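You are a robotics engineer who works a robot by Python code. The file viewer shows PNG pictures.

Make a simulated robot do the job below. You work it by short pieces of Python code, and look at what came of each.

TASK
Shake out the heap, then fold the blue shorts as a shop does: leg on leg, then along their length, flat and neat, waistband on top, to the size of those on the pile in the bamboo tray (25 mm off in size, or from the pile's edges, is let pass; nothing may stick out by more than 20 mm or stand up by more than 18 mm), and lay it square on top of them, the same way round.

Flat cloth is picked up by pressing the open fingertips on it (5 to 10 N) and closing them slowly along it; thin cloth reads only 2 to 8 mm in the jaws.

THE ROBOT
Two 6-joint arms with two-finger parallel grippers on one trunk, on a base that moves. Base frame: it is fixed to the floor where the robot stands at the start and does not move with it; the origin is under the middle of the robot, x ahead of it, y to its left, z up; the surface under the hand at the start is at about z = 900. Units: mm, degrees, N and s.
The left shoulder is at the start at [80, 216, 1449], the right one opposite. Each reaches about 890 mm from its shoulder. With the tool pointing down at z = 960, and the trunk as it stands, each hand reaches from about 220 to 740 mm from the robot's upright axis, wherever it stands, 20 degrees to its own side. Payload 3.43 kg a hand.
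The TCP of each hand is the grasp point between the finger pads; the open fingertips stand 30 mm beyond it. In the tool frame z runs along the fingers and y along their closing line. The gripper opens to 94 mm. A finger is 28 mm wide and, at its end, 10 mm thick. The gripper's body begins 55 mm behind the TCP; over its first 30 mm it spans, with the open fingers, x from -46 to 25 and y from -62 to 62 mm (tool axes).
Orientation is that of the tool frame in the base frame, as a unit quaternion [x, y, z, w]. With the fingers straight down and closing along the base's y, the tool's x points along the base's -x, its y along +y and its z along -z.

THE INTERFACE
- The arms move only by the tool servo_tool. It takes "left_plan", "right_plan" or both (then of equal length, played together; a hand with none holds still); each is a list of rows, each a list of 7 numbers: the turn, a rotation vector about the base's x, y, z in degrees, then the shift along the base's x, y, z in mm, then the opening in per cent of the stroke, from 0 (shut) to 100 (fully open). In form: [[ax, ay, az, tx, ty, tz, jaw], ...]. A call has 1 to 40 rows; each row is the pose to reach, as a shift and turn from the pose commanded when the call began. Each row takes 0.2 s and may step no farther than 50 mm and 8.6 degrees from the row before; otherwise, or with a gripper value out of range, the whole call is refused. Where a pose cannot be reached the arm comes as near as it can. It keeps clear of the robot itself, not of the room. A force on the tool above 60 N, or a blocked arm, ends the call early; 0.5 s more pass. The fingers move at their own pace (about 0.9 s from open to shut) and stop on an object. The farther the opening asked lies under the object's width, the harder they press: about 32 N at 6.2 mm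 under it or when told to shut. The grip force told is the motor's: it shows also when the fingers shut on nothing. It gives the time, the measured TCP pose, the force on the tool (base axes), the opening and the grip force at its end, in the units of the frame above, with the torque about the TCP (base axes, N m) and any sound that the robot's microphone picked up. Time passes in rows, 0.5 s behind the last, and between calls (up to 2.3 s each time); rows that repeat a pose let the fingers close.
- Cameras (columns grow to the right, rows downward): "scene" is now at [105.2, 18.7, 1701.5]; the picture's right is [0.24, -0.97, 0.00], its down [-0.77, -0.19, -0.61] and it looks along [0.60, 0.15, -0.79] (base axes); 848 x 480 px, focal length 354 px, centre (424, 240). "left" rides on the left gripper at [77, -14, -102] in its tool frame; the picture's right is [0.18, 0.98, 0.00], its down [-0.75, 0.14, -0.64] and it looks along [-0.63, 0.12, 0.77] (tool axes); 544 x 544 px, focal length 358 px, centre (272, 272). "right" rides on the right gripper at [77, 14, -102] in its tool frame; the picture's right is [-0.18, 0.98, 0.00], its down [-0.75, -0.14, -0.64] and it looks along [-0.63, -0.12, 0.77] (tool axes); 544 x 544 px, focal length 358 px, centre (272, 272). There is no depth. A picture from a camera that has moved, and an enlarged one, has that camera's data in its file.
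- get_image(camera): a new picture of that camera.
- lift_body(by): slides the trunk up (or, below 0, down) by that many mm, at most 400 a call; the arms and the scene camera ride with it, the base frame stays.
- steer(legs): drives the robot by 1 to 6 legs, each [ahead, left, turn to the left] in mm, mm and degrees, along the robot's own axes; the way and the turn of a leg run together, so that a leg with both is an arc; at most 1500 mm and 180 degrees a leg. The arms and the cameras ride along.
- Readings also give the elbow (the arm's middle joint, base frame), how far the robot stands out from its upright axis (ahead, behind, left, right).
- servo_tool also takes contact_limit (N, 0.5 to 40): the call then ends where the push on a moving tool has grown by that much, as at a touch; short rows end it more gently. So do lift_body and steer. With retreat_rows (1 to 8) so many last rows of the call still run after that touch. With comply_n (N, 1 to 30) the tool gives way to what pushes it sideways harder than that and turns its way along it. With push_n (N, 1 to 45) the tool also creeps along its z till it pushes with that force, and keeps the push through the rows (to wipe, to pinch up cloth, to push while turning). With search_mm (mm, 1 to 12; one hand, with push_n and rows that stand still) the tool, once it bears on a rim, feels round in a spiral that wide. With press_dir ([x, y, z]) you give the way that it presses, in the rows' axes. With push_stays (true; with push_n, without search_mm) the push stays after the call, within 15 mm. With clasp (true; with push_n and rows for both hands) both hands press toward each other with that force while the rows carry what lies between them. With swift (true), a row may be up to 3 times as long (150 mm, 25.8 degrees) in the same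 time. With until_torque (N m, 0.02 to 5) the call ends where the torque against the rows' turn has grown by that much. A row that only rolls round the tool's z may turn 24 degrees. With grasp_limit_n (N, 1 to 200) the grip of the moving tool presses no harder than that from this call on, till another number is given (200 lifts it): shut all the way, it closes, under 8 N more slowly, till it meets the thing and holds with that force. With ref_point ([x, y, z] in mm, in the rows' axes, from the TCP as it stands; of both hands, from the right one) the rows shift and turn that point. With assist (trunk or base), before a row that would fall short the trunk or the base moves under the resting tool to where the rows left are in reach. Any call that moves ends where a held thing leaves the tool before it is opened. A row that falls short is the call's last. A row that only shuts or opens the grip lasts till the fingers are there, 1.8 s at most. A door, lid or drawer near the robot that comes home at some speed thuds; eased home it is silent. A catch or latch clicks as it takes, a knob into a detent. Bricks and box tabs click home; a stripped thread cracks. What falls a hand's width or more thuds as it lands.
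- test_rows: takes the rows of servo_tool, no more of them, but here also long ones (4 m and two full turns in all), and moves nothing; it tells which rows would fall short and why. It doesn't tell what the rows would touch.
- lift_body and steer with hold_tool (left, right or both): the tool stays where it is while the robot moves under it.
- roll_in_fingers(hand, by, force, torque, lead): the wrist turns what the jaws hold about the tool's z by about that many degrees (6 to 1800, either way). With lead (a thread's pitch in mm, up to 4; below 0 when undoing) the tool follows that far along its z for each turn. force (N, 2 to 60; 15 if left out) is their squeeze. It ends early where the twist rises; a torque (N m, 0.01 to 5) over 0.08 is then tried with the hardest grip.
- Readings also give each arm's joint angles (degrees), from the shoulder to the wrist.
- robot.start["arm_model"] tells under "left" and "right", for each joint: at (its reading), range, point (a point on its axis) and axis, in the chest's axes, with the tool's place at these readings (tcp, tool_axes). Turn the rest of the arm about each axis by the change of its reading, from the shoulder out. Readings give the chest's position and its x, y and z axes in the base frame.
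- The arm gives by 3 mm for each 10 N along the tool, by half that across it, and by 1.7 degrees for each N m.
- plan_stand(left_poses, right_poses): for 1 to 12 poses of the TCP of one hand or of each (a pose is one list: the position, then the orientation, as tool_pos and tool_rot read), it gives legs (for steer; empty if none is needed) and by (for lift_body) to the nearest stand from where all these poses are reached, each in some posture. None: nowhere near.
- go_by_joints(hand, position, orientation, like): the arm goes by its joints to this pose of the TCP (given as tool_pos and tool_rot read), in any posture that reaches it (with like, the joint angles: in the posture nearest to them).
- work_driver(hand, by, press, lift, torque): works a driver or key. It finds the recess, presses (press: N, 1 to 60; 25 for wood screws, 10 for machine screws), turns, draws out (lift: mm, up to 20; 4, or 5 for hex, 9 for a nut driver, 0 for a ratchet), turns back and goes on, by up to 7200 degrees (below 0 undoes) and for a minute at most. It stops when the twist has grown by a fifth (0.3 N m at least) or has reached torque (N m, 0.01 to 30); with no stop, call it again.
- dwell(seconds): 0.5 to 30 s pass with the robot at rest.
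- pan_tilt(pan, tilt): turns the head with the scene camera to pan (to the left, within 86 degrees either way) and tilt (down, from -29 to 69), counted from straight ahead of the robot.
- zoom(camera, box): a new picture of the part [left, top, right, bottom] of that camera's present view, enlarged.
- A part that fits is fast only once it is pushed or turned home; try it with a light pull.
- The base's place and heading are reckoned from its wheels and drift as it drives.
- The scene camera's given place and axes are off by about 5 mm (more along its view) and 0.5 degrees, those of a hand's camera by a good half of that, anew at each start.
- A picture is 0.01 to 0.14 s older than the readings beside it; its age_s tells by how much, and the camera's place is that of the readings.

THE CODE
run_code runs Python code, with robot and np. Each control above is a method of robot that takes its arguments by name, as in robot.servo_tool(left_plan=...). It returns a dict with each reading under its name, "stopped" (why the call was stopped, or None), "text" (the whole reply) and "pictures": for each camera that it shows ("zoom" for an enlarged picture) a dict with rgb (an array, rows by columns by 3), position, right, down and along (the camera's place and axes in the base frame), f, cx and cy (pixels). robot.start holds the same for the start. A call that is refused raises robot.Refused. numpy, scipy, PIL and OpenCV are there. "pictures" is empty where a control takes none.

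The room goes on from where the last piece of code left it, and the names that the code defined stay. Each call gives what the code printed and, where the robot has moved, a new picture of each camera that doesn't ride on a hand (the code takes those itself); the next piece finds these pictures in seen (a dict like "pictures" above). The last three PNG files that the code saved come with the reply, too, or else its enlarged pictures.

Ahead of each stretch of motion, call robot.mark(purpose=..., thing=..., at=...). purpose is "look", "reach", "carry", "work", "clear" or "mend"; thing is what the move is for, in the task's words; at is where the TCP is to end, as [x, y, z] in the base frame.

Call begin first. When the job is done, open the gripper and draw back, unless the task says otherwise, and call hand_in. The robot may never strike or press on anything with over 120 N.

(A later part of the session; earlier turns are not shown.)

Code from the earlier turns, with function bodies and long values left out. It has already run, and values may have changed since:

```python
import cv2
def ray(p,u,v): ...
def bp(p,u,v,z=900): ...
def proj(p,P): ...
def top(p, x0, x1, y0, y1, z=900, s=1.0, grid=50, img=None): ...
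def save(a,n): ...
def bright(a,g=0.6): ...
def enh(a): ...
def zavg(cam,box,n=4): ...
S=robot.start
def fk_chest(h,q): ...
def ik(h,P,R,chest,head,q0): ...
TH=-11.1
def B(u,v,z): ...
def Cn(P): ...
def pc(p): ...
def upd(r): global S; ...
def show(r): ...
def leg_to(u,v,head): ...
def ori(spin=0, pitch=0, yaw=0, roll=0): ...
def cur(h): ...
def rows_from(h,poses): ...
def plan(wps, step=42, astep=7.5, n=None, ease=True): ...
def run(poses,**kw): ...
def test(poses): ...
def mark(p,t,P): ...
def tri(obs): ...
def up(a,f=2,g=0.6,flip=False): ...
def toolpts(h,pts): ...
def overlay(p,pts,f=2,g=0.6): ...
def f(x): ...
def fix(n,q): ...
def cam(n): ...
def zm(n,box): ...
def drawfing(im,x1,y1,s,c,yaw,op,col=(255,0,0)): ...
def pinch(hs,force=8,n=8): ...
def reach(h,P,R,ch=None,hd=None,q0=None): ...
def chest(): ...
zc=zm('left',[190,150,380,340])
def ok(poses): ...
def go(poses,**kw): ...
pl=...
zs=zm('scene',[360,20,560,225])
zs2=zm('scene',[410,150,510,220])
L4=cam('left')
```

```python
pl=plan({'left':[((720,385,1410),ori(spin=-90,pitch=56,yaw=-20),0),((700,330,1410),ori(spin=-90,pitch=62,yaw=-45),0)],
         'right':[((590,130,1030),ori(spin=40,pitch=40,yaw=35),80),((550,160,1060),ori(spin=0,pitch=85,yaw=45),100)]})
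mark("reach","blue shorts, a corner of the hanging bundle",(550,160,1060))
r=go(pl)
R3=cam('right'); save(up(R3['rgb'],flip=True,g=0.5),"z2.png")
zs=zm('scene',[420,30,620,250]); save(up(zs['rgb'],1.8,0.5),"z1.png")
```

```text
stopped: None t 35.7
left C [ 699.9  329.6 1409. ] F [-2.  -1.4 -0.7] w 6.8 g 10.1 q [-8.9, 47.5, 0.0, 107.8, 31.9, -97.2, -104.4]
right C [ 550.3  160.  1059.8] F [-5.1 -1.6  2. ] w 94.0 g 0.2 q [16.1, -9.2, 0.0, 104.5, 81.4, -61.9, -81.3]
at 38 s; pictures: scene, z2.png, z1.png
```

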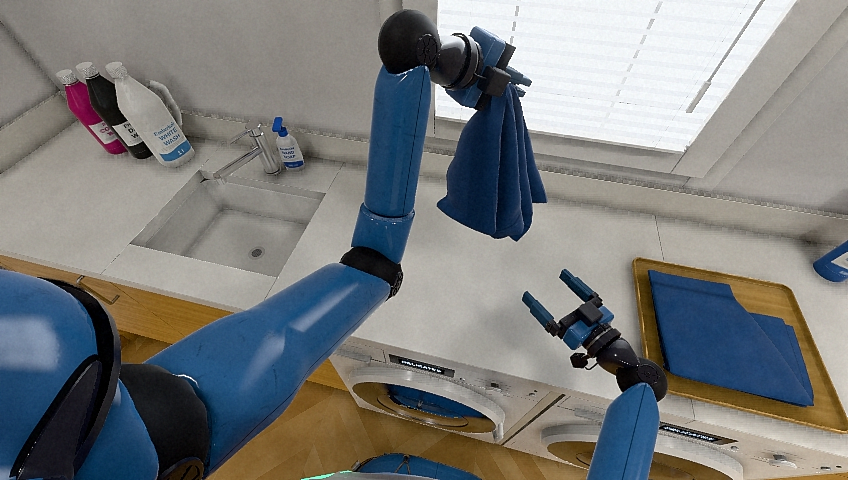

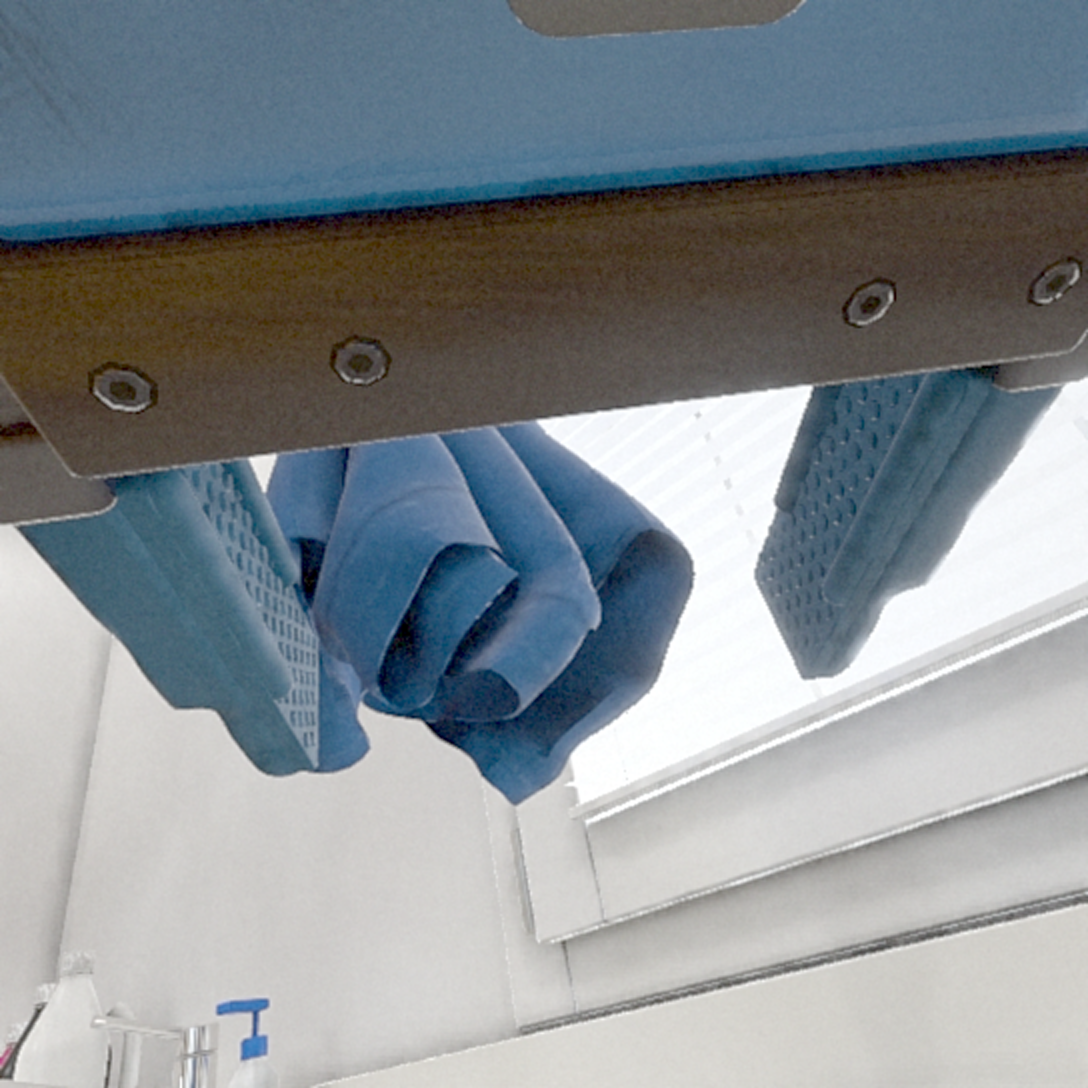

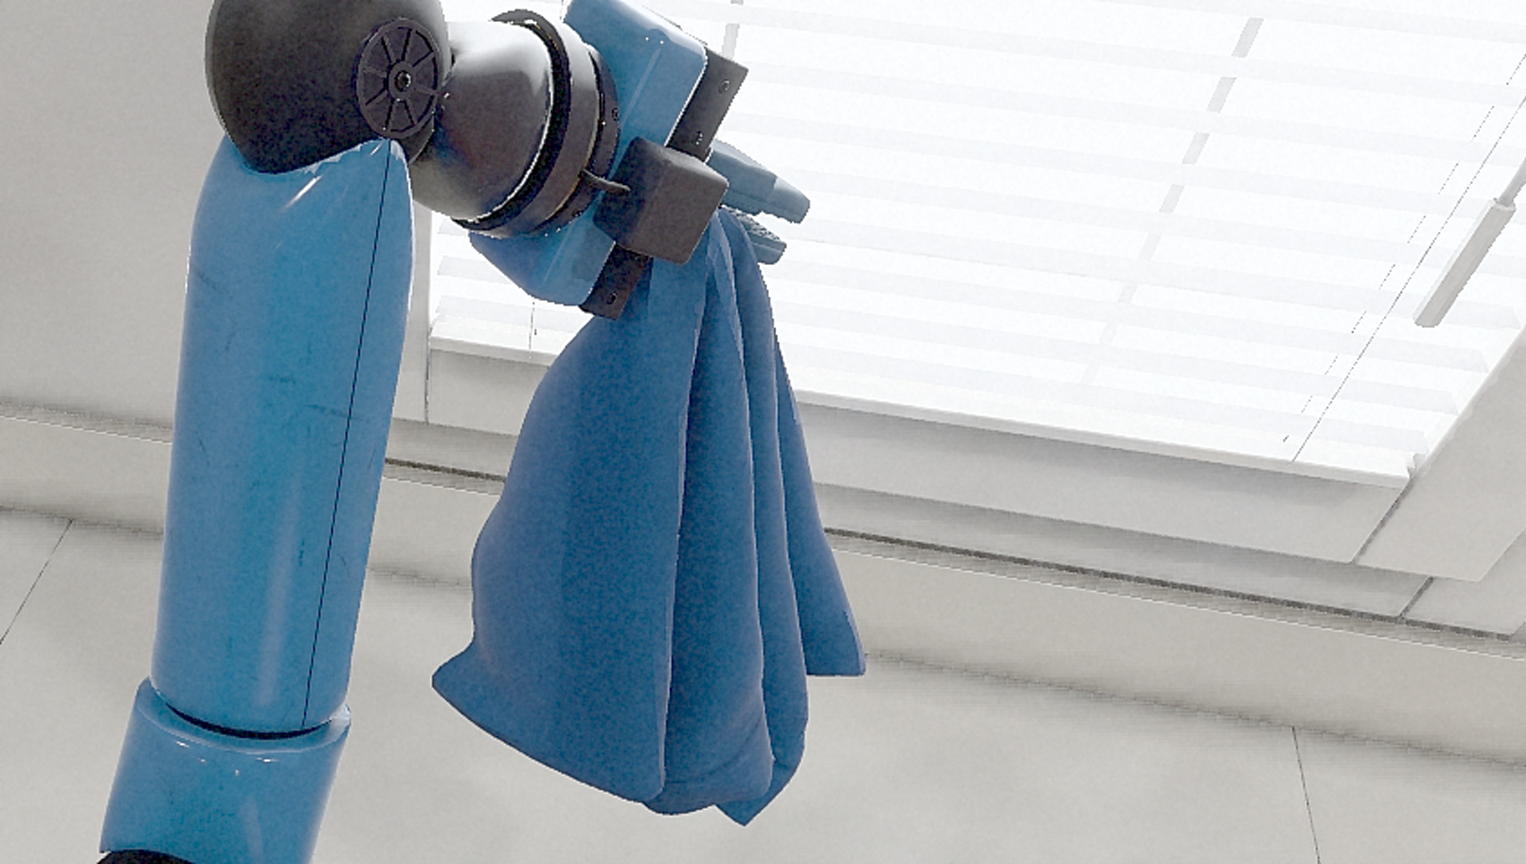

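```python
R3z=zm('right',[190,130,420,345]); save(up(R3z['rgb'],flip=True,g=0.6),"z2.png")
R3y=zm('right',[235,170,385,320]); save(up(R3y['rgb'],flip=True,g=0.6),"z3.png")
S3z=zm('scene',[430,165,560,250]); save(up(S3z['rgb'],1.7,0.45),"z1.png")
```

```text
at 38 s; pictures: z2.png, z3.png, z1.png
```

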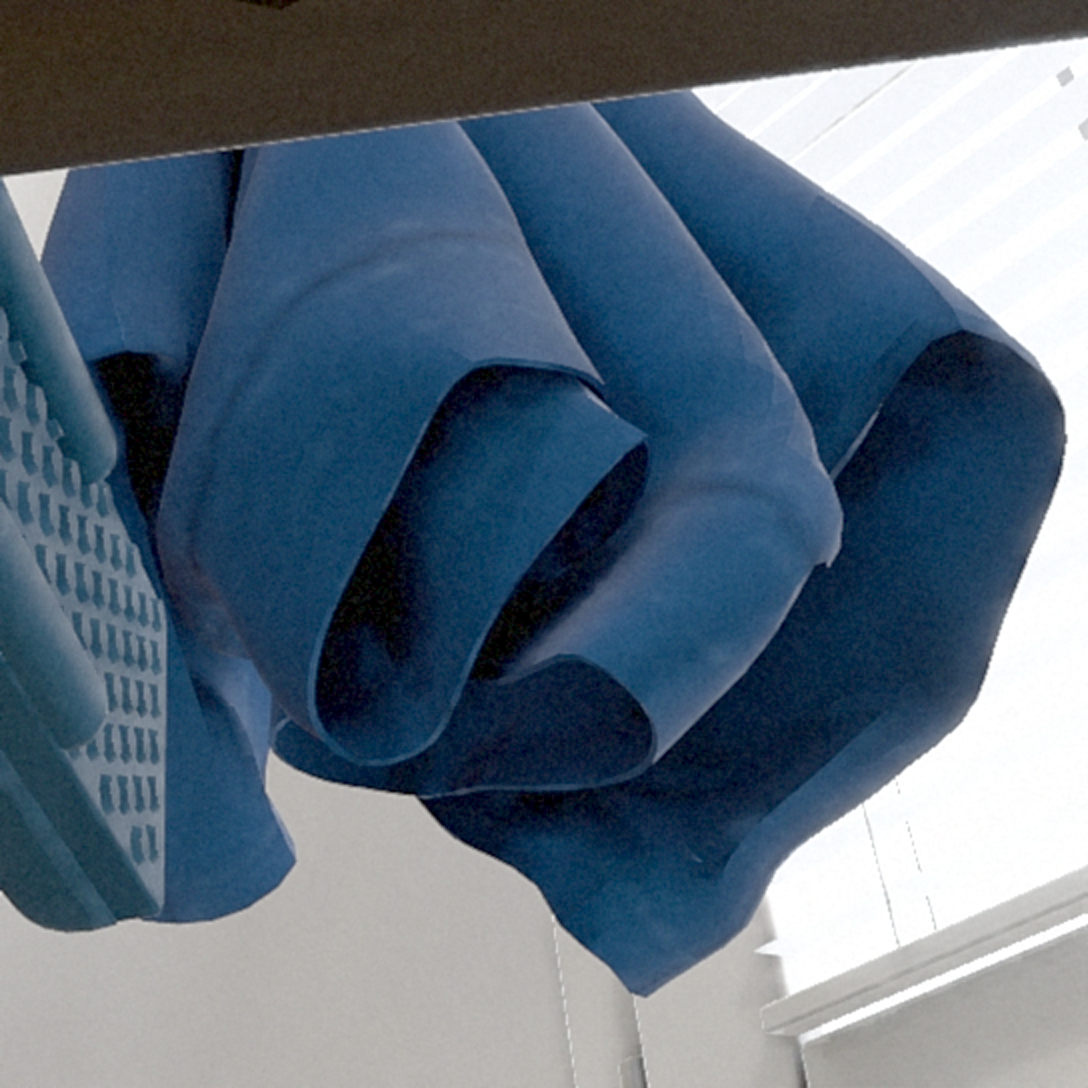

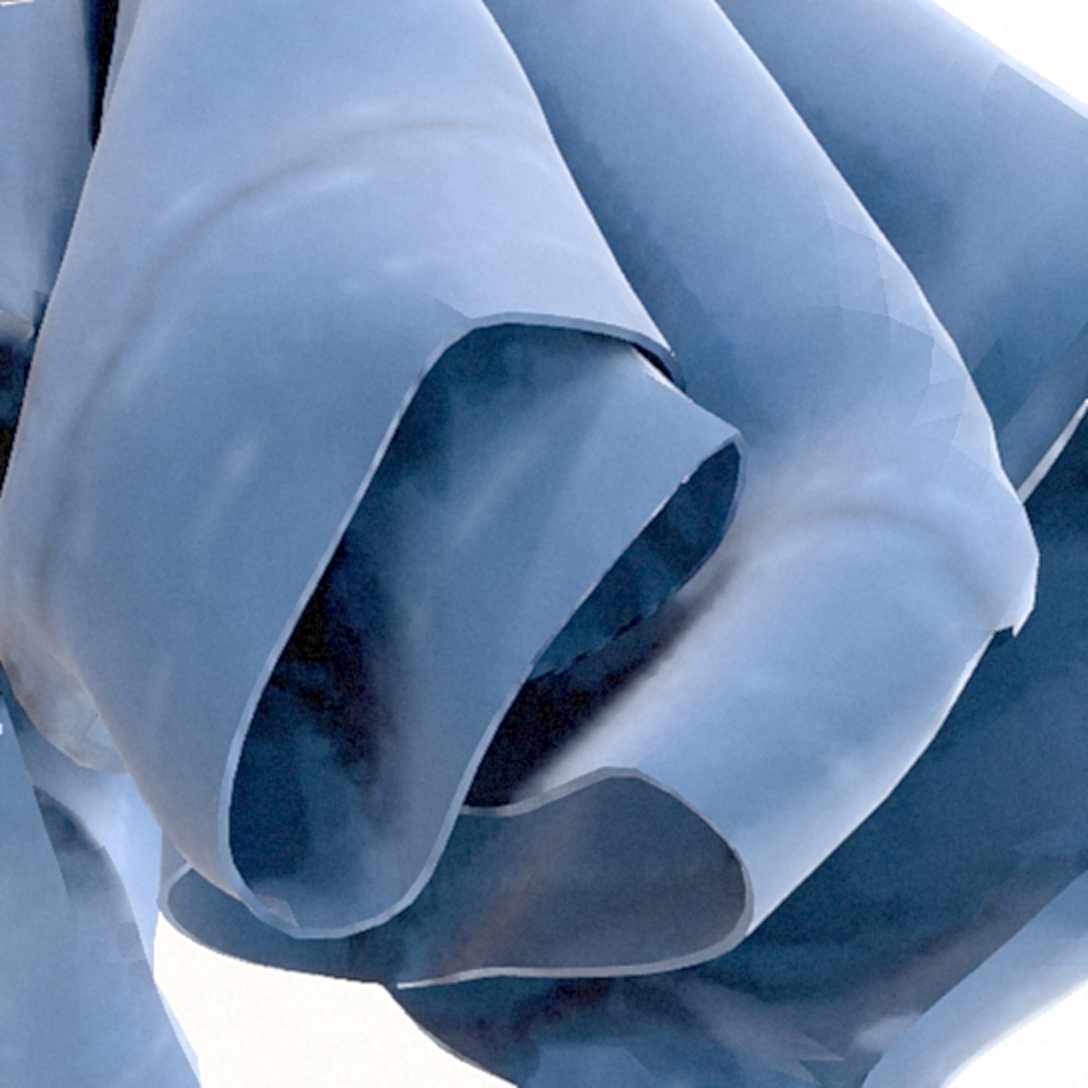

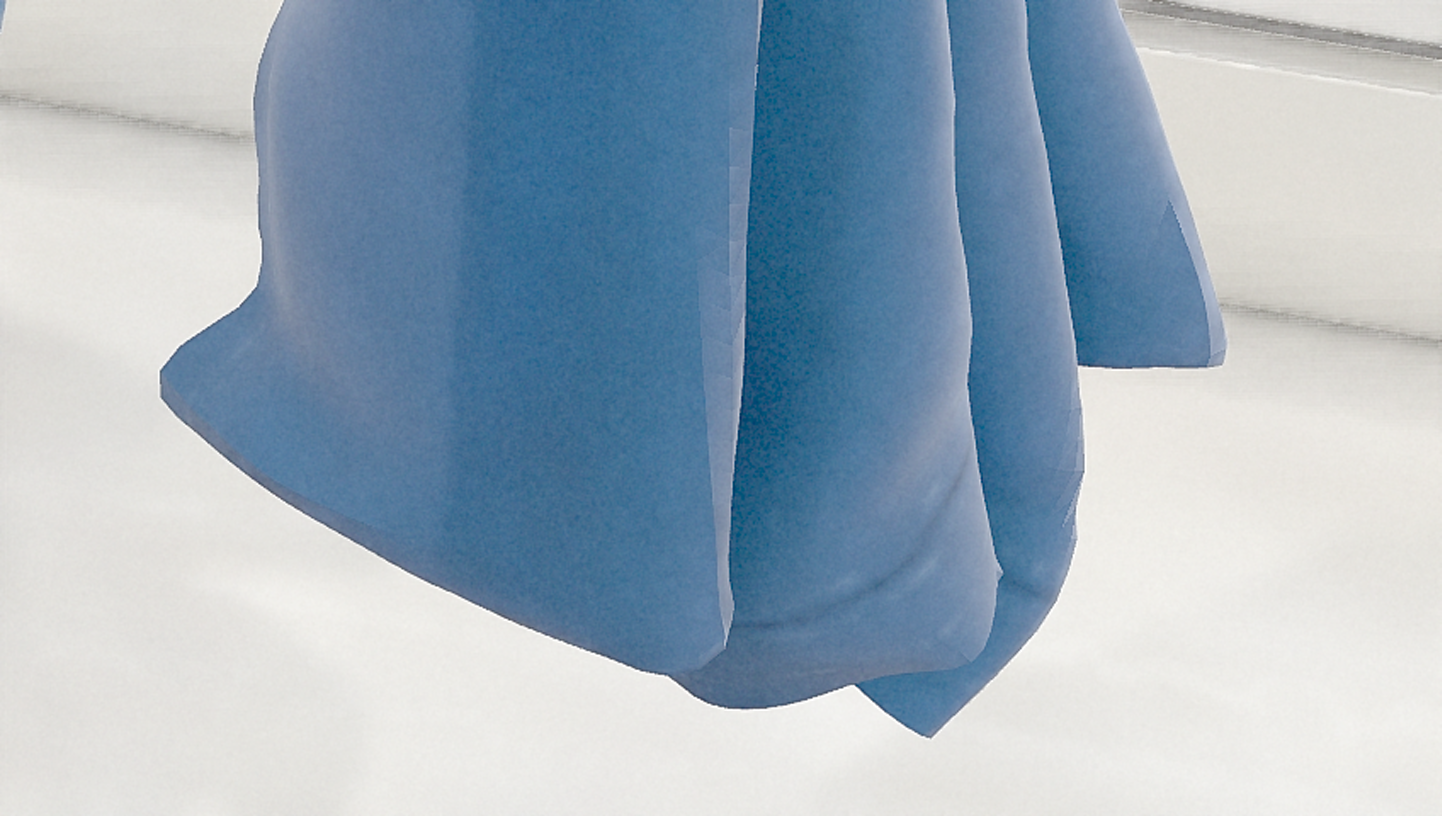

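```python
def fl(p,x,y,f=2): return (p,(544*f-1-x+.5)/f-.5,(544*f-1-y+.5)/f-.5)
def nf(p,x,y,f): return (p,(x+.5)/f-.5,(y+.5)/f-.5)
cand_r={'P1':fl(R3y,680,360),'P740':fl(R3y,742,437),'P2':fl(R3y,400,985),'P750':fl(R3y,748,935),'P310':fl(R3y,310,938),'P480':fl(R3y,470,322),'hemlow':fl(R3z,640,995),'hemR':fl(R3z,960,333),'left':fl(R3z,296,860)}
cand_s={'tip1002':nf(S3z,1002,572,1.7),'low930':nf(S3z,930,737,1.7),'r1222':nf(S3z,1222,365,1.7),'l160':nf(S3z,162,398,1.7),'c970':nf(S3z,972,662,1.7),'b740':nf(S3z,740,708,1.7)}
for a in cand_s:
    for b in cand_r:
        X,res=tri([cand_s[a],cand_r[b]])
        d=np.linalg.norm(res[0])*np.linalg.norm(X-S3z['position'])/S3z['f']*2
        if d<14: print(a,b,X,round(d,1))
im=up(R3z['rgb'],flip=True,g=0.5)
cols=[(255,0,0),(0,255,0),(255,255,0),(255,0,255),(0,255,255),(255,128,0)]
for (a,(p,u,v)),c in zip(cand_s.items(),cols):
    pts=np.array([bp(p,u,v,z) for z in range(1000,1260,10)])
    uv=proj(R3z,pts)
    for (x,y),P in zip(uv,pts):
        cv2.circle(im,(int(1087-2*x),int(1087-2*y)),2,c,-1)
        if round(P[2])%50==0: cv2.putText(im,a[:4]+' %d'%round(P[2]),(int(1087-2*x),int(1087-2*y)),0,0.45,c,1)
save(im,"z1.png")
```

```text
tip1002 P1 [ 638.2  246.8 1153.8] 1.3
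tip1002 P740 [ 645.2  245.8 1145.7] 0.6
tip1002 P480 [ 623.4  254.7 1164.1] 14.0
low930 P750 [ 640.3  251.1 1090.5] 3.6
r1222 hemR [ 696.3  209.  1166.1] 3.2
c970 P480 [ 612.8  251.4 1152.6] 0.2
b740 P2 [ 631.2  293.3 1100.3] 1.1
b740 P310 [ 624.   295.3 1106.7] 5.7
b740 hemlow [ 662.3  288.  1066.3] 7.2
at 38 s; pictures: z1.png
```

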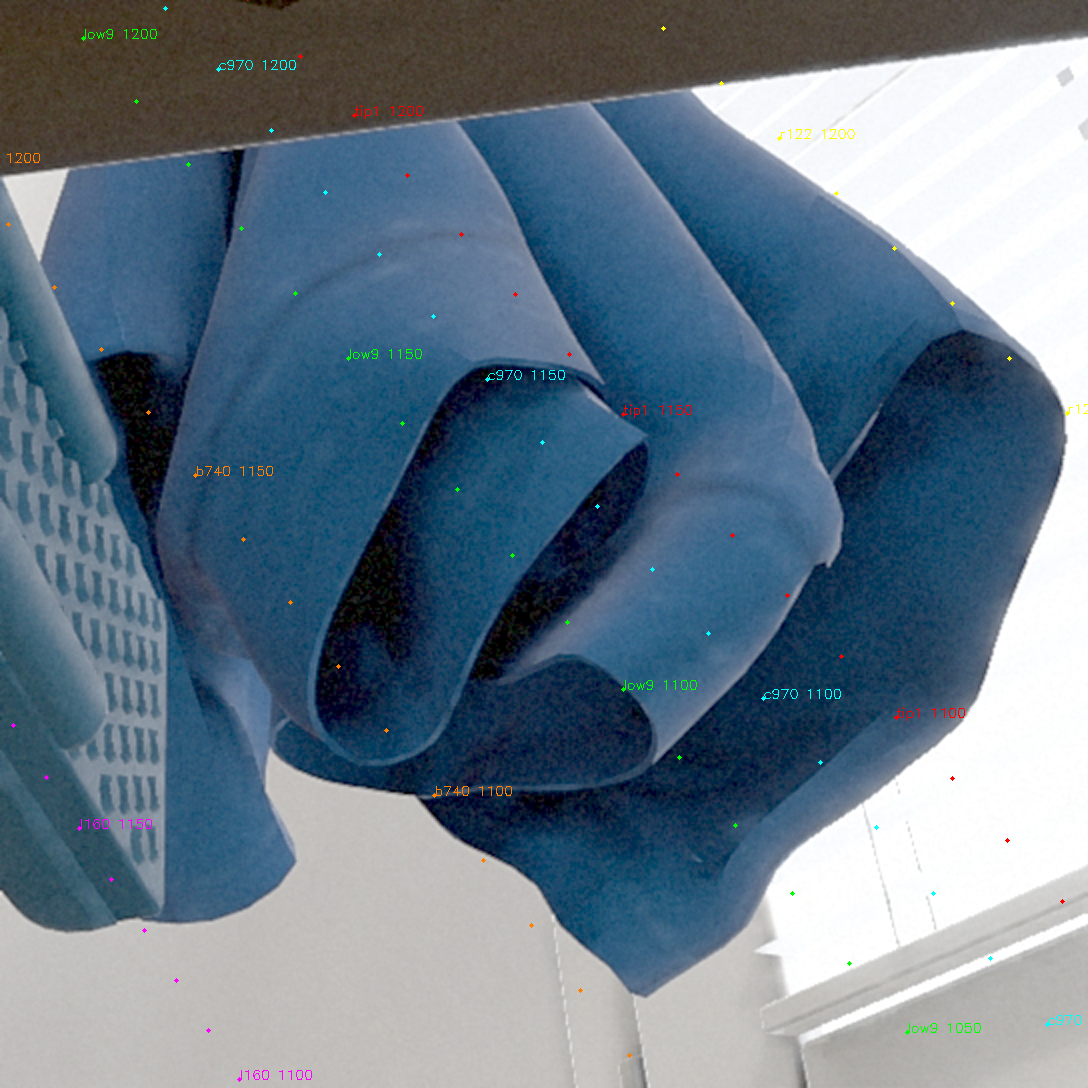

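```python
pl=plan({'left':[((700,330,1530),ori(spin=-90,pitch=70,yaw=-45),0)],
         'right':[((570,215,1130),ori(spin=0,pitch=125,yaw=50),70)]},step=25,astep=6)
mark("reach","blue shorts, waistband corner",(570,215,1130))
r=go(pl)
robot.dwell(seconds=1.0)
R4=cam('right'); save(up(R4['rgb'],flip=True,g=0.6),"z1.png")
c=proj(R4,(640,280,1235)); print(c)
R4z=zm('right',[c[0]-75,c[1]-75,c[0]+75,c[1]+75]); save(up(R4z['rgb'],flip=True,g=0.6),"z2.png")
S4z=zm('scene',[430,90,580,215]); save(up(S4z['rgb'],1.7,0.45),"z3.png")
```

```text
stopped: None t 40.2
left C [ 699.8  330.5 1530.6] F [-0.9 -1.3 -2. ] w 6.8 g 10.2 q [-8.1, 60.6, 0.0, 105.0, 34.9, -98.4, -98.7]
right C [ 569.5  215.6 1130.6] F [-7.5 -3.1  1.5] w 66.1 g 0.0 q [2.0, -1.0, 0.0, 84.6, 134.0, -64.0, -119.4]
[259.02506344 175.1049852 ]
at 42 s; pictures: scene, z1.png, z2.png, z3.png
```

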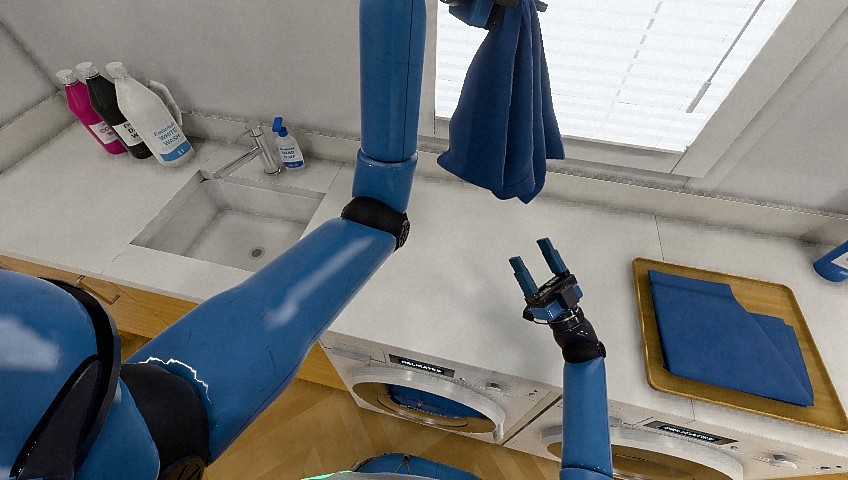

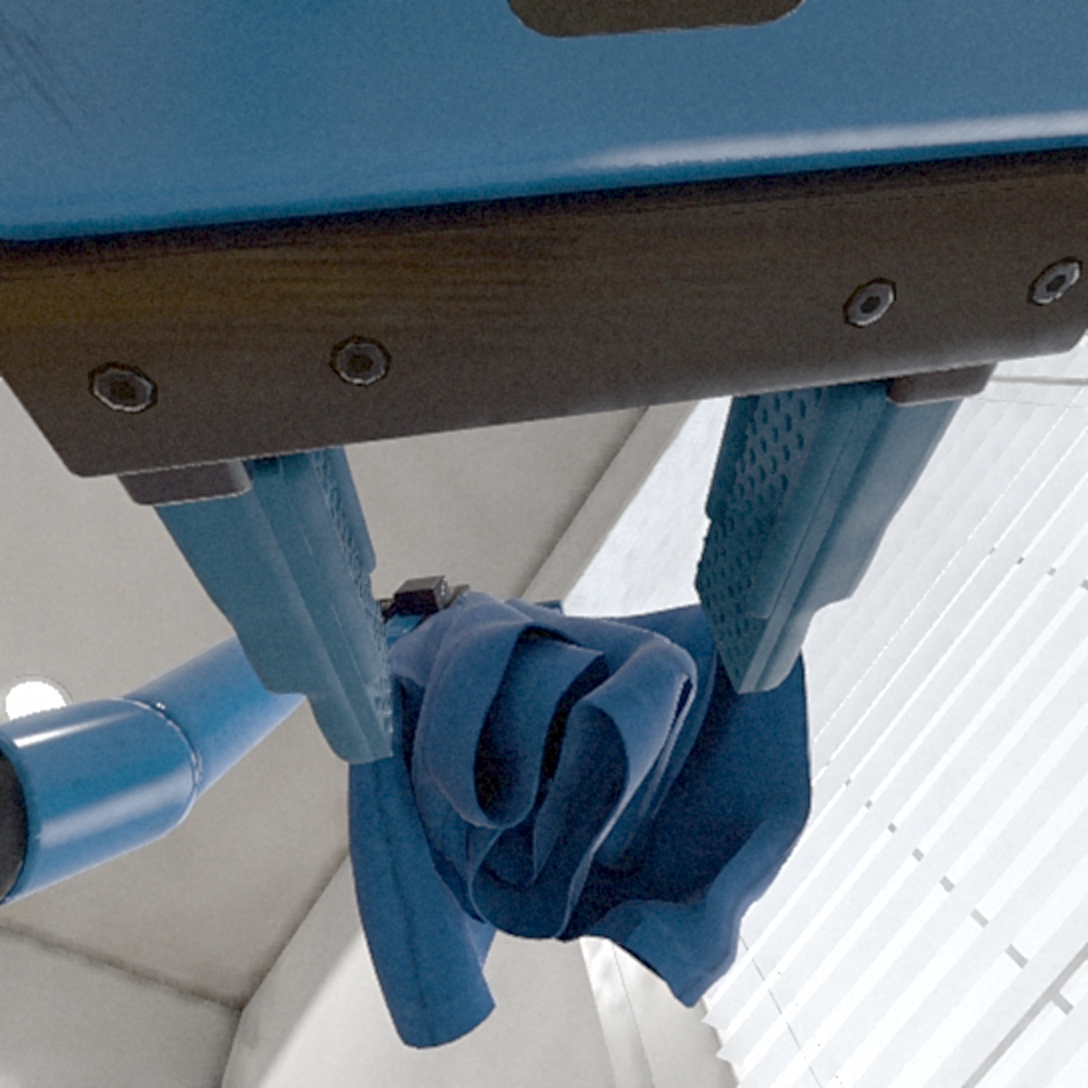

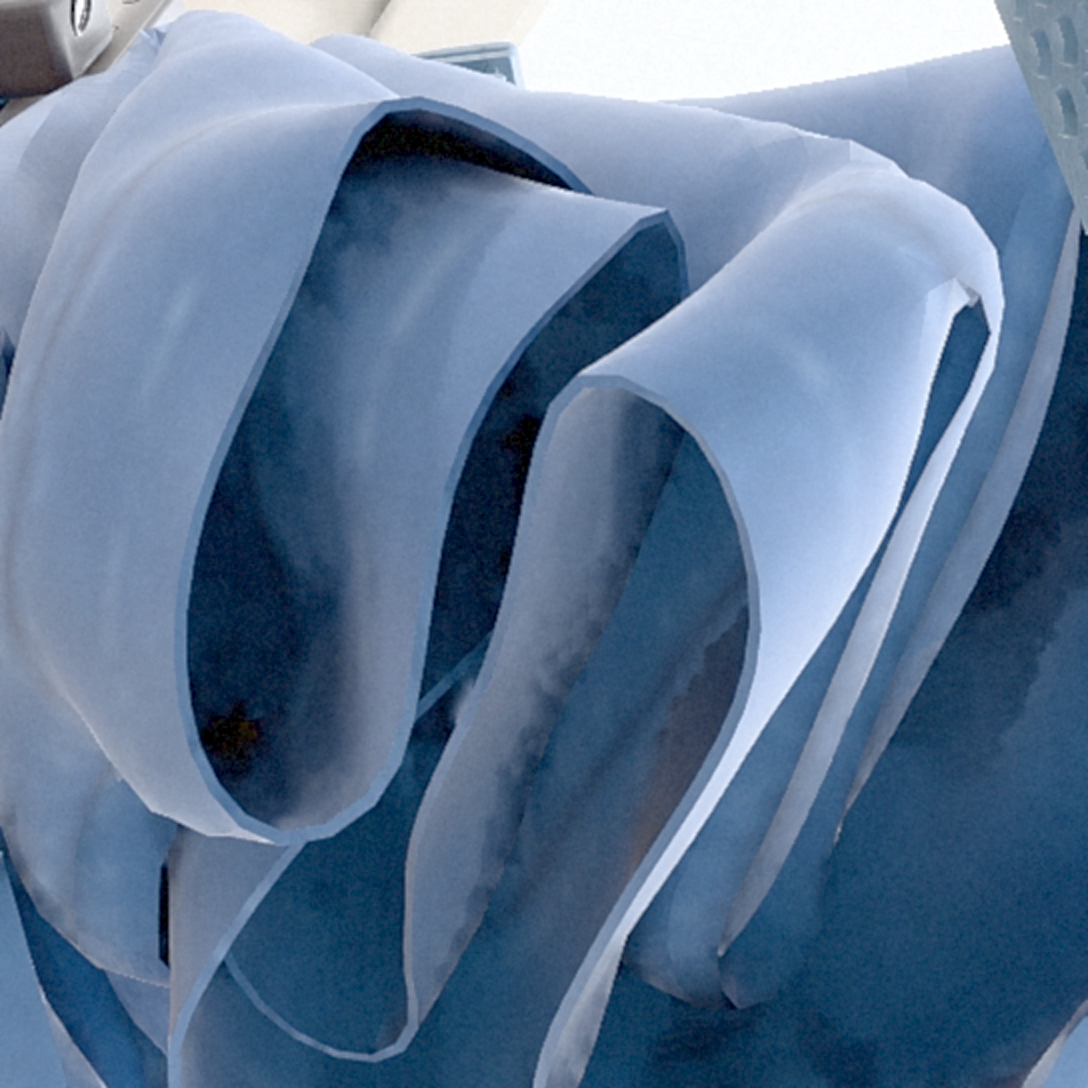

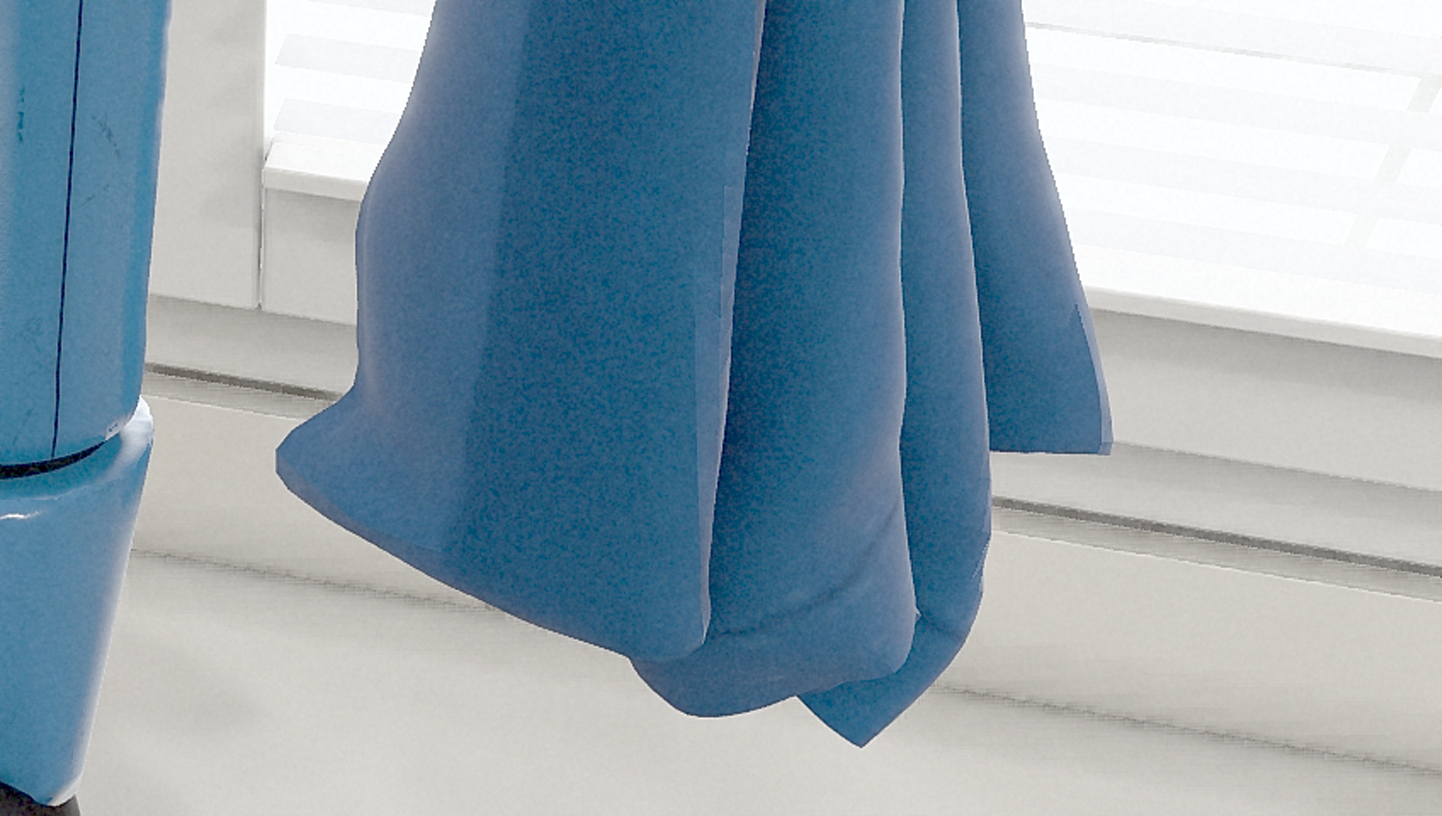

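```python
A=zm('right',[170,0,400,230]); save(up(A['rgb'],flip=True,g=0.5),"z1.png")
Bq=zm('right',[215,60,335,180]); save(up(Bq['rgb'],flip=True,g=0.5),"z2.png")
Cq=zm('right',[270,5,400,135]); save(up(Cq['rgb'],flip=True,g=0.5),"z3.png")
```

```text
at 42 s; pictures: z1.png, z2.png, z3.png
```

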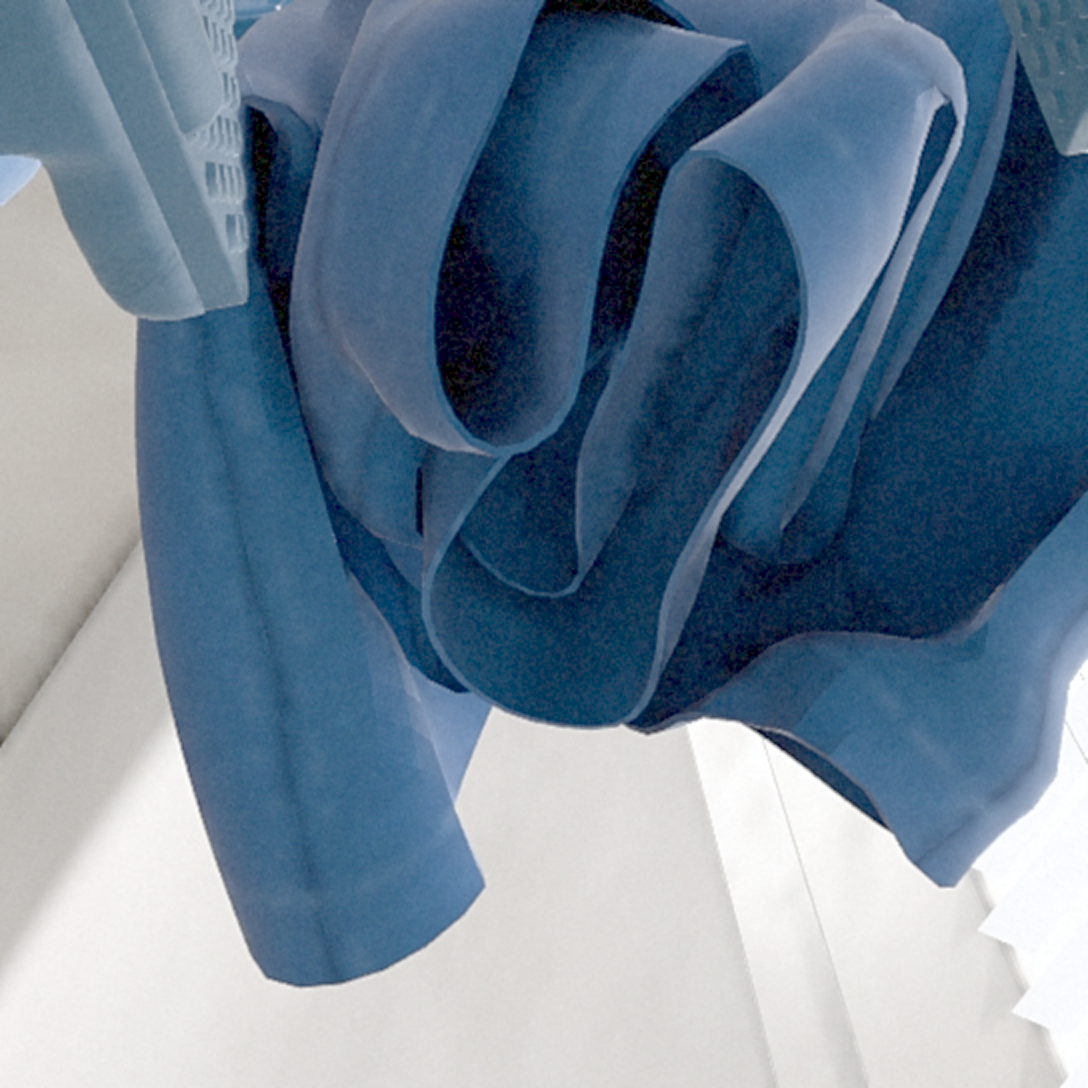

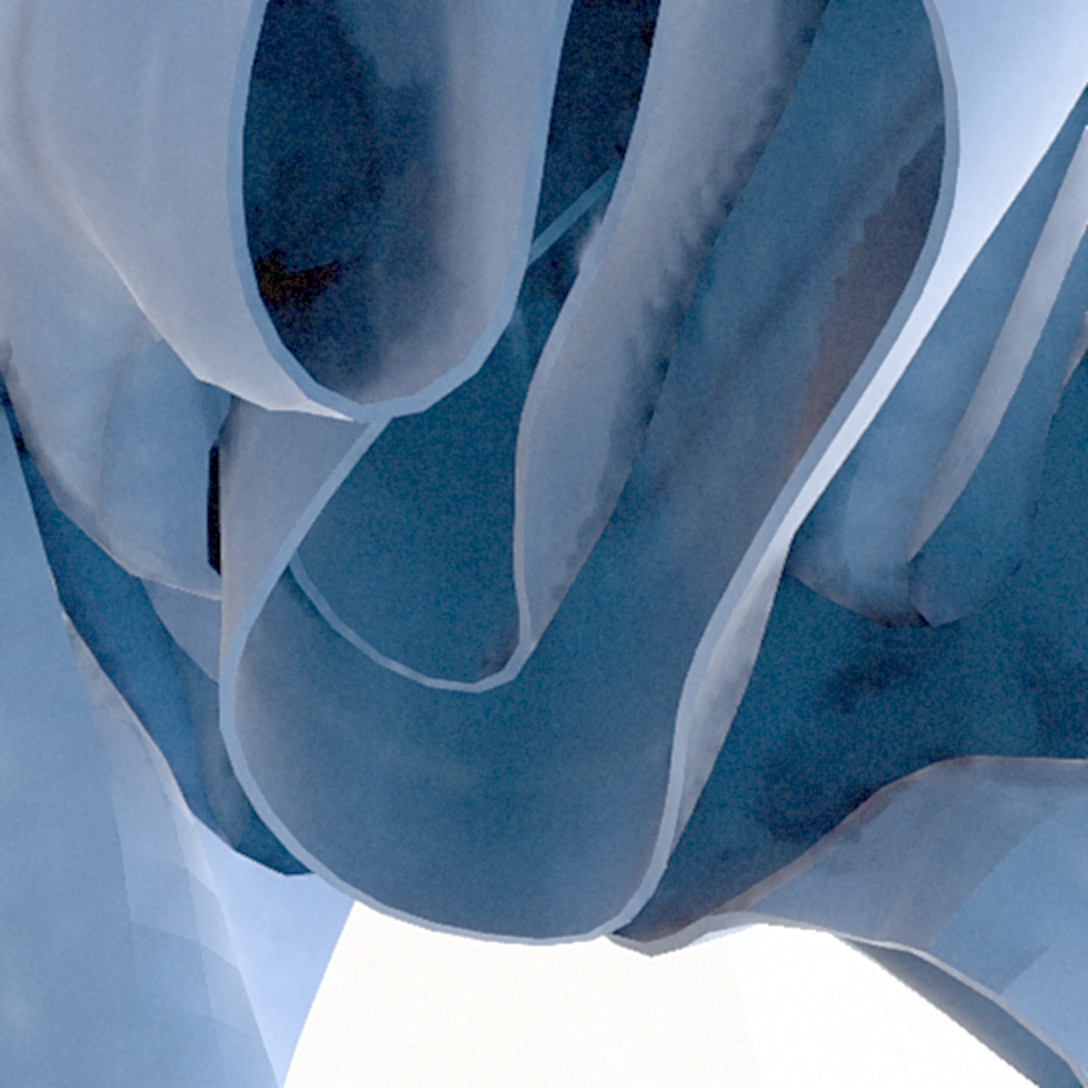

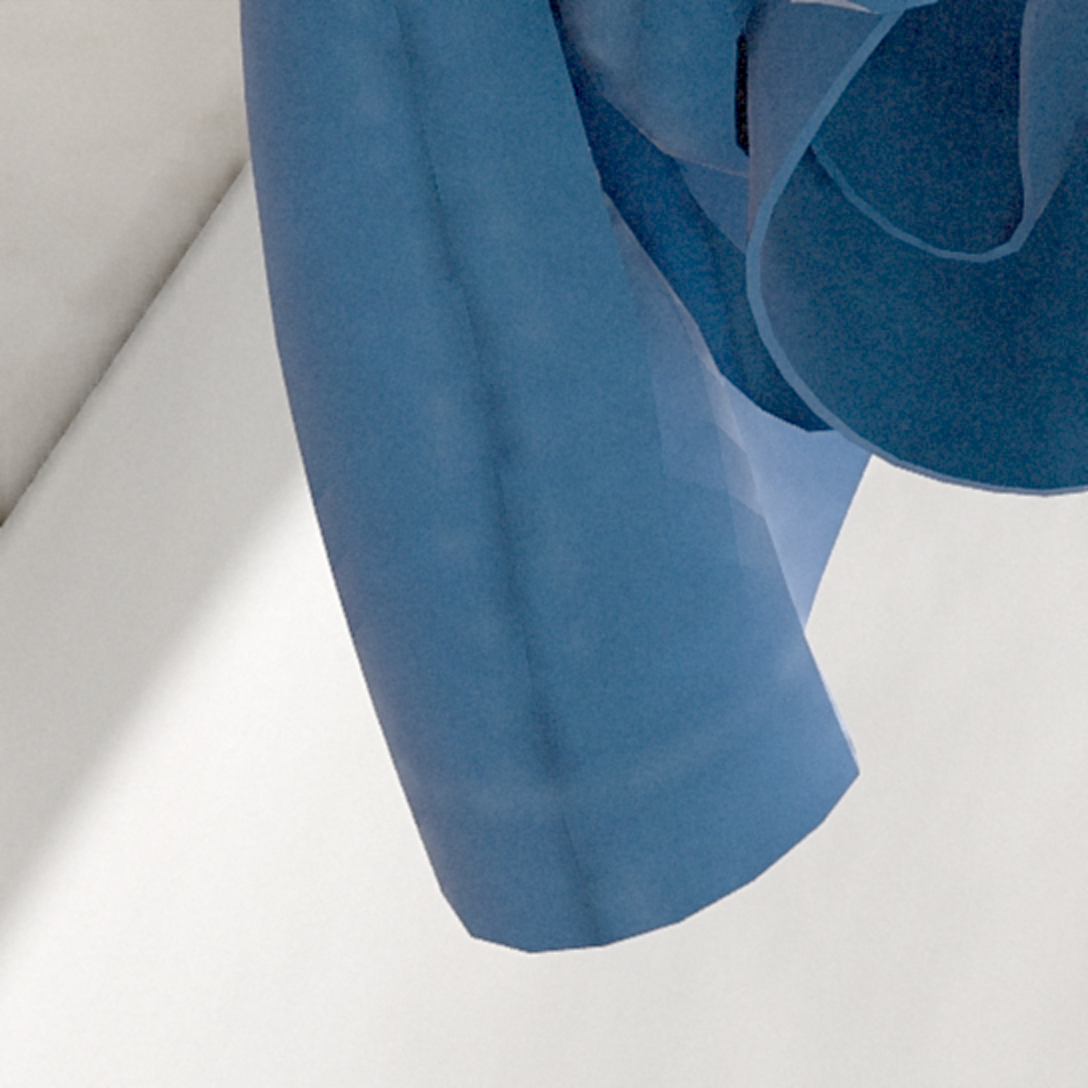

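```python
# rim of the right loop, in the present right-camera zoom (R4z) and in the earlier one (R3y)
rim4=[(410,880),(445,770),(490,650),(525,520),(550,410),(585,380),(650,392),(700,440),(735,510),(755,600),(742,700),(700,790),(640,890),(580,990),(540,1075)]
rim3=[(465,810),(515,808),(560,790),(600,772),(640,772),(690,805),(730,850),(750,895),(745,935),(700,962),(600,972),(490,973),(400,985)]
s_low=nf(S4z,862,746,1.7)
for x,y in rim4[4:10]: print((x,y),tri([s_low,fl(R4z,x,y)]))
print('tip',tri([nf(S4z,918,612,1.7),fl(R4z,590,190)]), tri([nf(S4z,918,612,1.7),fl(R4z,668,210)]))
print('c970',tri([nf(S4z,903,668,1.7),fl(R4z,410,100)]))
print('hemlow', tri([fl(A,948,885),nf(S4z,1110,453,1.7)]))
print('leftleg', tri([fl(A,270,978),nf(S4z,279,472,1.7)]))
# translation between the two hangs from the scene camera
for a,b in (((930,737),(862,746)),((1002,572),(918,612)),((972,662),(903,668)),((1222,365),(1110,453))):
    print(bp(*nf(S3z,*a,1.7),1120).round(1),bp(*nf(S4z,*b,1.7),1240).round(1))
```

```text
(550, 410) (array([ 626.4,  260.4, 1221.4]), [array([-6.5,  0.6]), array([-9.1, 13.5])])
(585, 380) (array([ 627.4,  258.4, 1221.1]), [array([-2.1,  0.2]), array([-2.8,  4.3])])
(650, 392) (array([ 631.6,  256.5, 1217.4]), [array([0.5, 0. ]), array([ 1.1, -1.5])])
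(700, 440) (array([ 636. ,  256.3, 1212.8]), [array([-0.5,  0.1]), array([-0.4,  0.7])])
(735, 510) (array([ 640.1,  257.2, 1208.1]), [array([-3.8,  0.3]), array([-5.5,  8.5])])
(755, 600) (array([ 643.9,  259. , 1203.3]), [array([-9.2,  0.9]), array([-14.2,  21.5])])
tip (array([ 635.9,  253.8, 1266.2]), [array([-1.2,  0.1]), array([-1. ,  1.8])]) (array([ 642.4,  251.5, 1260.8]), [array([1.8, 0.1]), array([ 2.2, -3.4])])
c970 (array([ 613.3,  255.9, 1266.4]), [array([0.2, 0.1]), array([ 0.5, -0.6])])
hemlow (array([ 718.9,  261.9, 1222.4]), [array([-105.8,  227.7]), array([-141.7,   44.9])])
leftleg (array([ 665.9,  437.1, 1252. ]), [array([-1.3,  1.3]), array([-1.1,  0.8])])
[ 617.8  253.6 1120. ] [ 608.7  260.4 1240. ]
[ 668.2  242.1 1120. ] [ 665.6  248.5 1240. ]
[ 640.7  246.5 1120. ] [ 641.7  251.3 1240. ]
[ 744.6  196.8 1120. ] [ 750.4  195.7 1240. ]
at 42 s; pictures: none, as the robot has not moved
```

```python
T=np.array([-2,6,121.])
R3s=dict(R3y); R3s['position']=R3y['position']+T
def dens(l,n=10):
    l=np.array(l,float); t=np.linspace(0,len(l)-1,(len(l)-1)*n+1); return np.stack([np.interp(t,range(len(l)),l[:,k]) for k in (0,1)],1)
r4=dens(rim4)
for i,(x,y) in enumerate(rim3):
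    out=[]
    for k,(a,b) in enumerate(r4):
        X,res=tri([fl(R3s,x,y),fl(R4z,a,b)]); out.append((np.linalg.norm(res[0]),k,X))
    loc=[o for j,o in enumerate(out) if o[0]<6 and (j==0 or o[0]<=out[j-1][0]) and (j==len(out)-1 or o[0]<out[j+1][0])]
    print((x,y),[(o[1],o[2].round().tolist()) for o in loc])
for z in (1213,1230): print(z,[bp(*fl(R4z,x,y),z)[:2].round().tolist() for x,y in rim4])
print('buckle',tri([fl(R3s,1015,630),fl(R4z,968,295)]))
print('left loop',[bp(*fl(R4z,x,y),1232)[:2].round().tolist() for x,y in [(190,600),(200,760),(290,840),(380,790),(420,680)]])
```

```text
(465, 810) [(10, [655.0, 315.0, 1254.0])]
(515, 808) [(19, [647.0, 298.0, 1244.0]), (140, [708.0, 362.0, 1286.0])]
(560, 790) [(28, [640.0, 283.0, 1238.0]), (130, [702.0, 346.0, 1281.0])]
(600, 772) [(37, [633.0, 270.0, 1233.0]), (123, [698.0, 334.0, 1277.0])]
(640, 772) [(48, [631.0, 262.0, 1229.0]), (117, [693.0, 321.0, 1270.0])]
(690, 805) [(57, [633.0, 259.0, 1224.0]), (110, [683.0, 304.0, 1255.0])]
(730, 850) [(66, [636.0, 258.0, 1219.0]), (102, [672.0, 289.0, 1240.0])]
(750, 895) [(72, [638.0, 258.0, 1215.0]), (81, [646.0, 264.0, 1219.0]), (83, [648.0, 265.0, 1220.0]), (86, [651.0, 268.0, 1222.0]), (89, [654.0, 271.0, 1223.0]), (97, [663.0, 279.0, 1228.0])]
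(745, 935) [(69, [633.0, 255.0, 1209.0]), (83, [645.0, 264.0, 1214.0]), (86, [648.0, 266.0, 1216.0]), (99, [660.0, 279.0, 1223.0])]
(700, 962) [(58, [624.0, 252.0, 1203.0]), (108, [663.0, 289.0, 1224.0])]
(600, 972) [(36, [621.0, 262.0, 1206.0]), (124, [672.0, 313.0, 1234.0])]
(490, 973) [(13, [638.0, 296.0, 1222.0])]
(400, 985) []
1213 [[638.0, 306.0], [634.0, 295.0], [631.0, 283.0], [627.0, 271.0], [623.0, 261.0], [624.0, 257.0], [629.0, 255.0], [636.0, 257.0], [643.0, 261.0], [650.0, 267.0], [655.0, 276.0], [657.0, 286.0], [658.0, 297.0], [659.0, 309.0], [661.0, 318.0]]
1230 [[647.0, 315.0], [643.0, 303.0], [640.0, 290.0], [635.0, 277.0], [630.0, 266.0], [632.0, 262.0], [638.0, 260.0], [645.0, 262.0], [652.0, 266.0], [660.0, 273.0], [665.0, 283.0], [667.0, 293.0], [668.0, 306.0], [670.0, 318.0], [672.0, 328.0]]
buckle (array([ 666.2,  238.5, 1242. ]), [array([-0.9, -0.2]), array([ 1. , -0.3])])
left loop [[612.0, 301.0], [622.0, 315.0], [635.0, 318.0], [640.0, 309.0], [636.0, 297.0]]
at 42 s; pictures: none, as the robot has not moved
```

```python
l4=[(590,190),(500,125),(415,100),(365,125),(325,210),(280,330),(215,460),(185,600),(195,750),(240,815),(290,840),(340,825),(385,780),(415,700),(435,560),(460,450),(510,360),(580,280),(660,212),(683,250)]
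l3=[(680,360),(600,325),(520,318),(470,325),(420,380),(350,510),(290,630),(245,730),(228,830),(245,895),(300,932),(370,925),(420,880),(465,790),(530,670),(610,560),(690,475),(740,437)]
r4=dens(l4)
for i,(x,y) in enumerate(l3):
    out=[]
    for k,(a,b) in enumerate(r4):
        X,res=tri([fl(R3s,x,y),fl(R4z,a,b)]); out.append((np.linalg.norm(res[0]),k,X))
    loc=[o for j,o in enumerate(out) if o[0]<8 and abs(o[1]-i*190/17)<45 and (j==0 or o[0]<=out[j-1][0]) and (j==len(out)-1 or o[0]<out[j+1][0])]
    print((x,y),[(o[1],o[2].round().tolist()) for o in loc])
def frame(z,y):
    z=np.array(z,float); z/=np.linalg.norm(z); y=np.array(y,float); y-=z*(y@z); y/=np.linalg.norm(y); return np.array([np.cross(y,z),y,z]).T
for z in [(0.53,0.63,0.57),(0.48,0.55,0.68),(0.42,0.5,0.76),(0.42,0.42,0.8),(0.35,0.4,0.85),(0.45,0.3,0.84)]:
    R=frame(z,(-0.9,0.35,0.25)); P=np.array([645,263,1230])-28*R[:,2]
    q,e=reach('right',P,R); print(z,P.round(),R[:,1].round(2),q.round(),round(e,1))
```

```text
(680, 360) [(0, [642.0, 257.0, 1280.0])]
(600, 325) [(9, [629.0, 256.0, 1280.0])]
(520, 318) [(19, [618.0, 258.0, 1277.0])]
(470, 325) [(27, [615.0, 262.0, 1278.0])]
(420, 380) [(37, [615.0, 270.0, 1275.0])]
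(350, 510) [(50, [616.0, 285.0, 1268.0])]
(290, 630) [(58, [614.0, 294.0, 1257.0]), (95, [664.0, 358.0, 1303.0])]
(245, 730) [(69, [619.0, 309.0, 1253.0]), (82, [639.0, 336.0, 1271.0])]
(228, 830) [(80, [628.0, 324.0, 1250.0])]
(245, 895) [(80, [623.0, 317.0, 1238.0])]
(300, 932) [(94, [633.0, 321.0, 1236.0])]
(370, 925) [(109, [640.0, 318.0, 1237.0])]
(420, 880) [(121, [644.0, 312.0, 1241.0])]
(465, 790) [(135, [640.0, 298.0, 1245.0])]
(530, 670) [(152, [633.0, 279.0, 1249.0])]
(610, 560) [(164, [637.0, 268.0, 1258.0])]
(690, 475) [(174, [642.0, 259.0, 1266.0])]
(740, 437) [(180, [645.0, 253.0, 1268.0])]
(0.53, 0.63, 0.57) [ 630.  245. 1214.] [-0.85  0.43  0.32] [ -3.   7.   0.  90. 129. -51. -88.] 0.0
(0.48, 0.55, 0.68) [ 632.  248. 1211.] [-0.87  0.39  0.3 ] [  -5.    9.    0.   82.  143.  -57. -100.] 0.0
(0.42, 0.5, 0.76) [ 633.  249. 1209.] [-0.9   0.36  0.26] [  -6.   13.    0.   75.  150.  -64. -106.] 0.0
(0.42, 0.42, 0.8) [ 633.  251. 1208.] [-0.89  0.36  0.28] [  -9.   13.    0.   72.  157.  -65. -112.] 0.0
(0.35, 0.4, 0.85) [ 635.  252. 1206.] [-0.92  0.34  0.22] [  -9.   17.    0.   65.  159.  -73. -114.] 0.0
(0.45, 0.3, 0.84) [ 632.  255. 1206.] [-0.87  0.38  0.33] [ -11.   13.    0.   71.  164.  -65. -117.] 9.3
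at 42 s; pictures: none, as the robot has not moved
```

```python
Rg=frame((0.42,0.43,0.8),(-0.9,0.35,0.25)); tipg=np.array([645,264,1231.]); Pg=tipg-28*Rg[:,2]
pre=Pg-45*Rg[:,2]
mark("reach","blue shorts, waistband at its side seam",Pg)
r=go(plan({'right':[(pre,Rg,50)]},step=25,astep=6))
R5=cam('right'); im=overlay(R5,[tipg+Rg@np.array([x,y,0]) for x in (-14,14) for y in (-24,0,24)])
save(im[::-1,::-1].copy(),"z1.png")
S5=zm('scene',[470,150,580,260]); save(overlay(S5,[tipg+Rg@np.array([x,y,0]) for x in (-14,14) for y in (0,)]+list(toolpts('right',[(x,y,28) for x in (-14,14) for y in (-26,26)])),1.7,0.5),"z2.png")
```

```text
stopped: None t 44.3
left C [ 699.8  330.  1530.6] F [-1.  -1.1 -1.8] w 6.8 g 10.8 q [-8.1, 60.6, 0.0, 105.0, 34.9, -98.4, -98.7]
right C [ 614.   232.5 1172.5] F [-7.7 -2.1  1.7] w 46.1 g 0.0 q [-6.5, 10.8, 0.0, 69.4, 156.5, -71.1, -112.0]
at 44 s; pictures: scene, z1.png, z2.png
```

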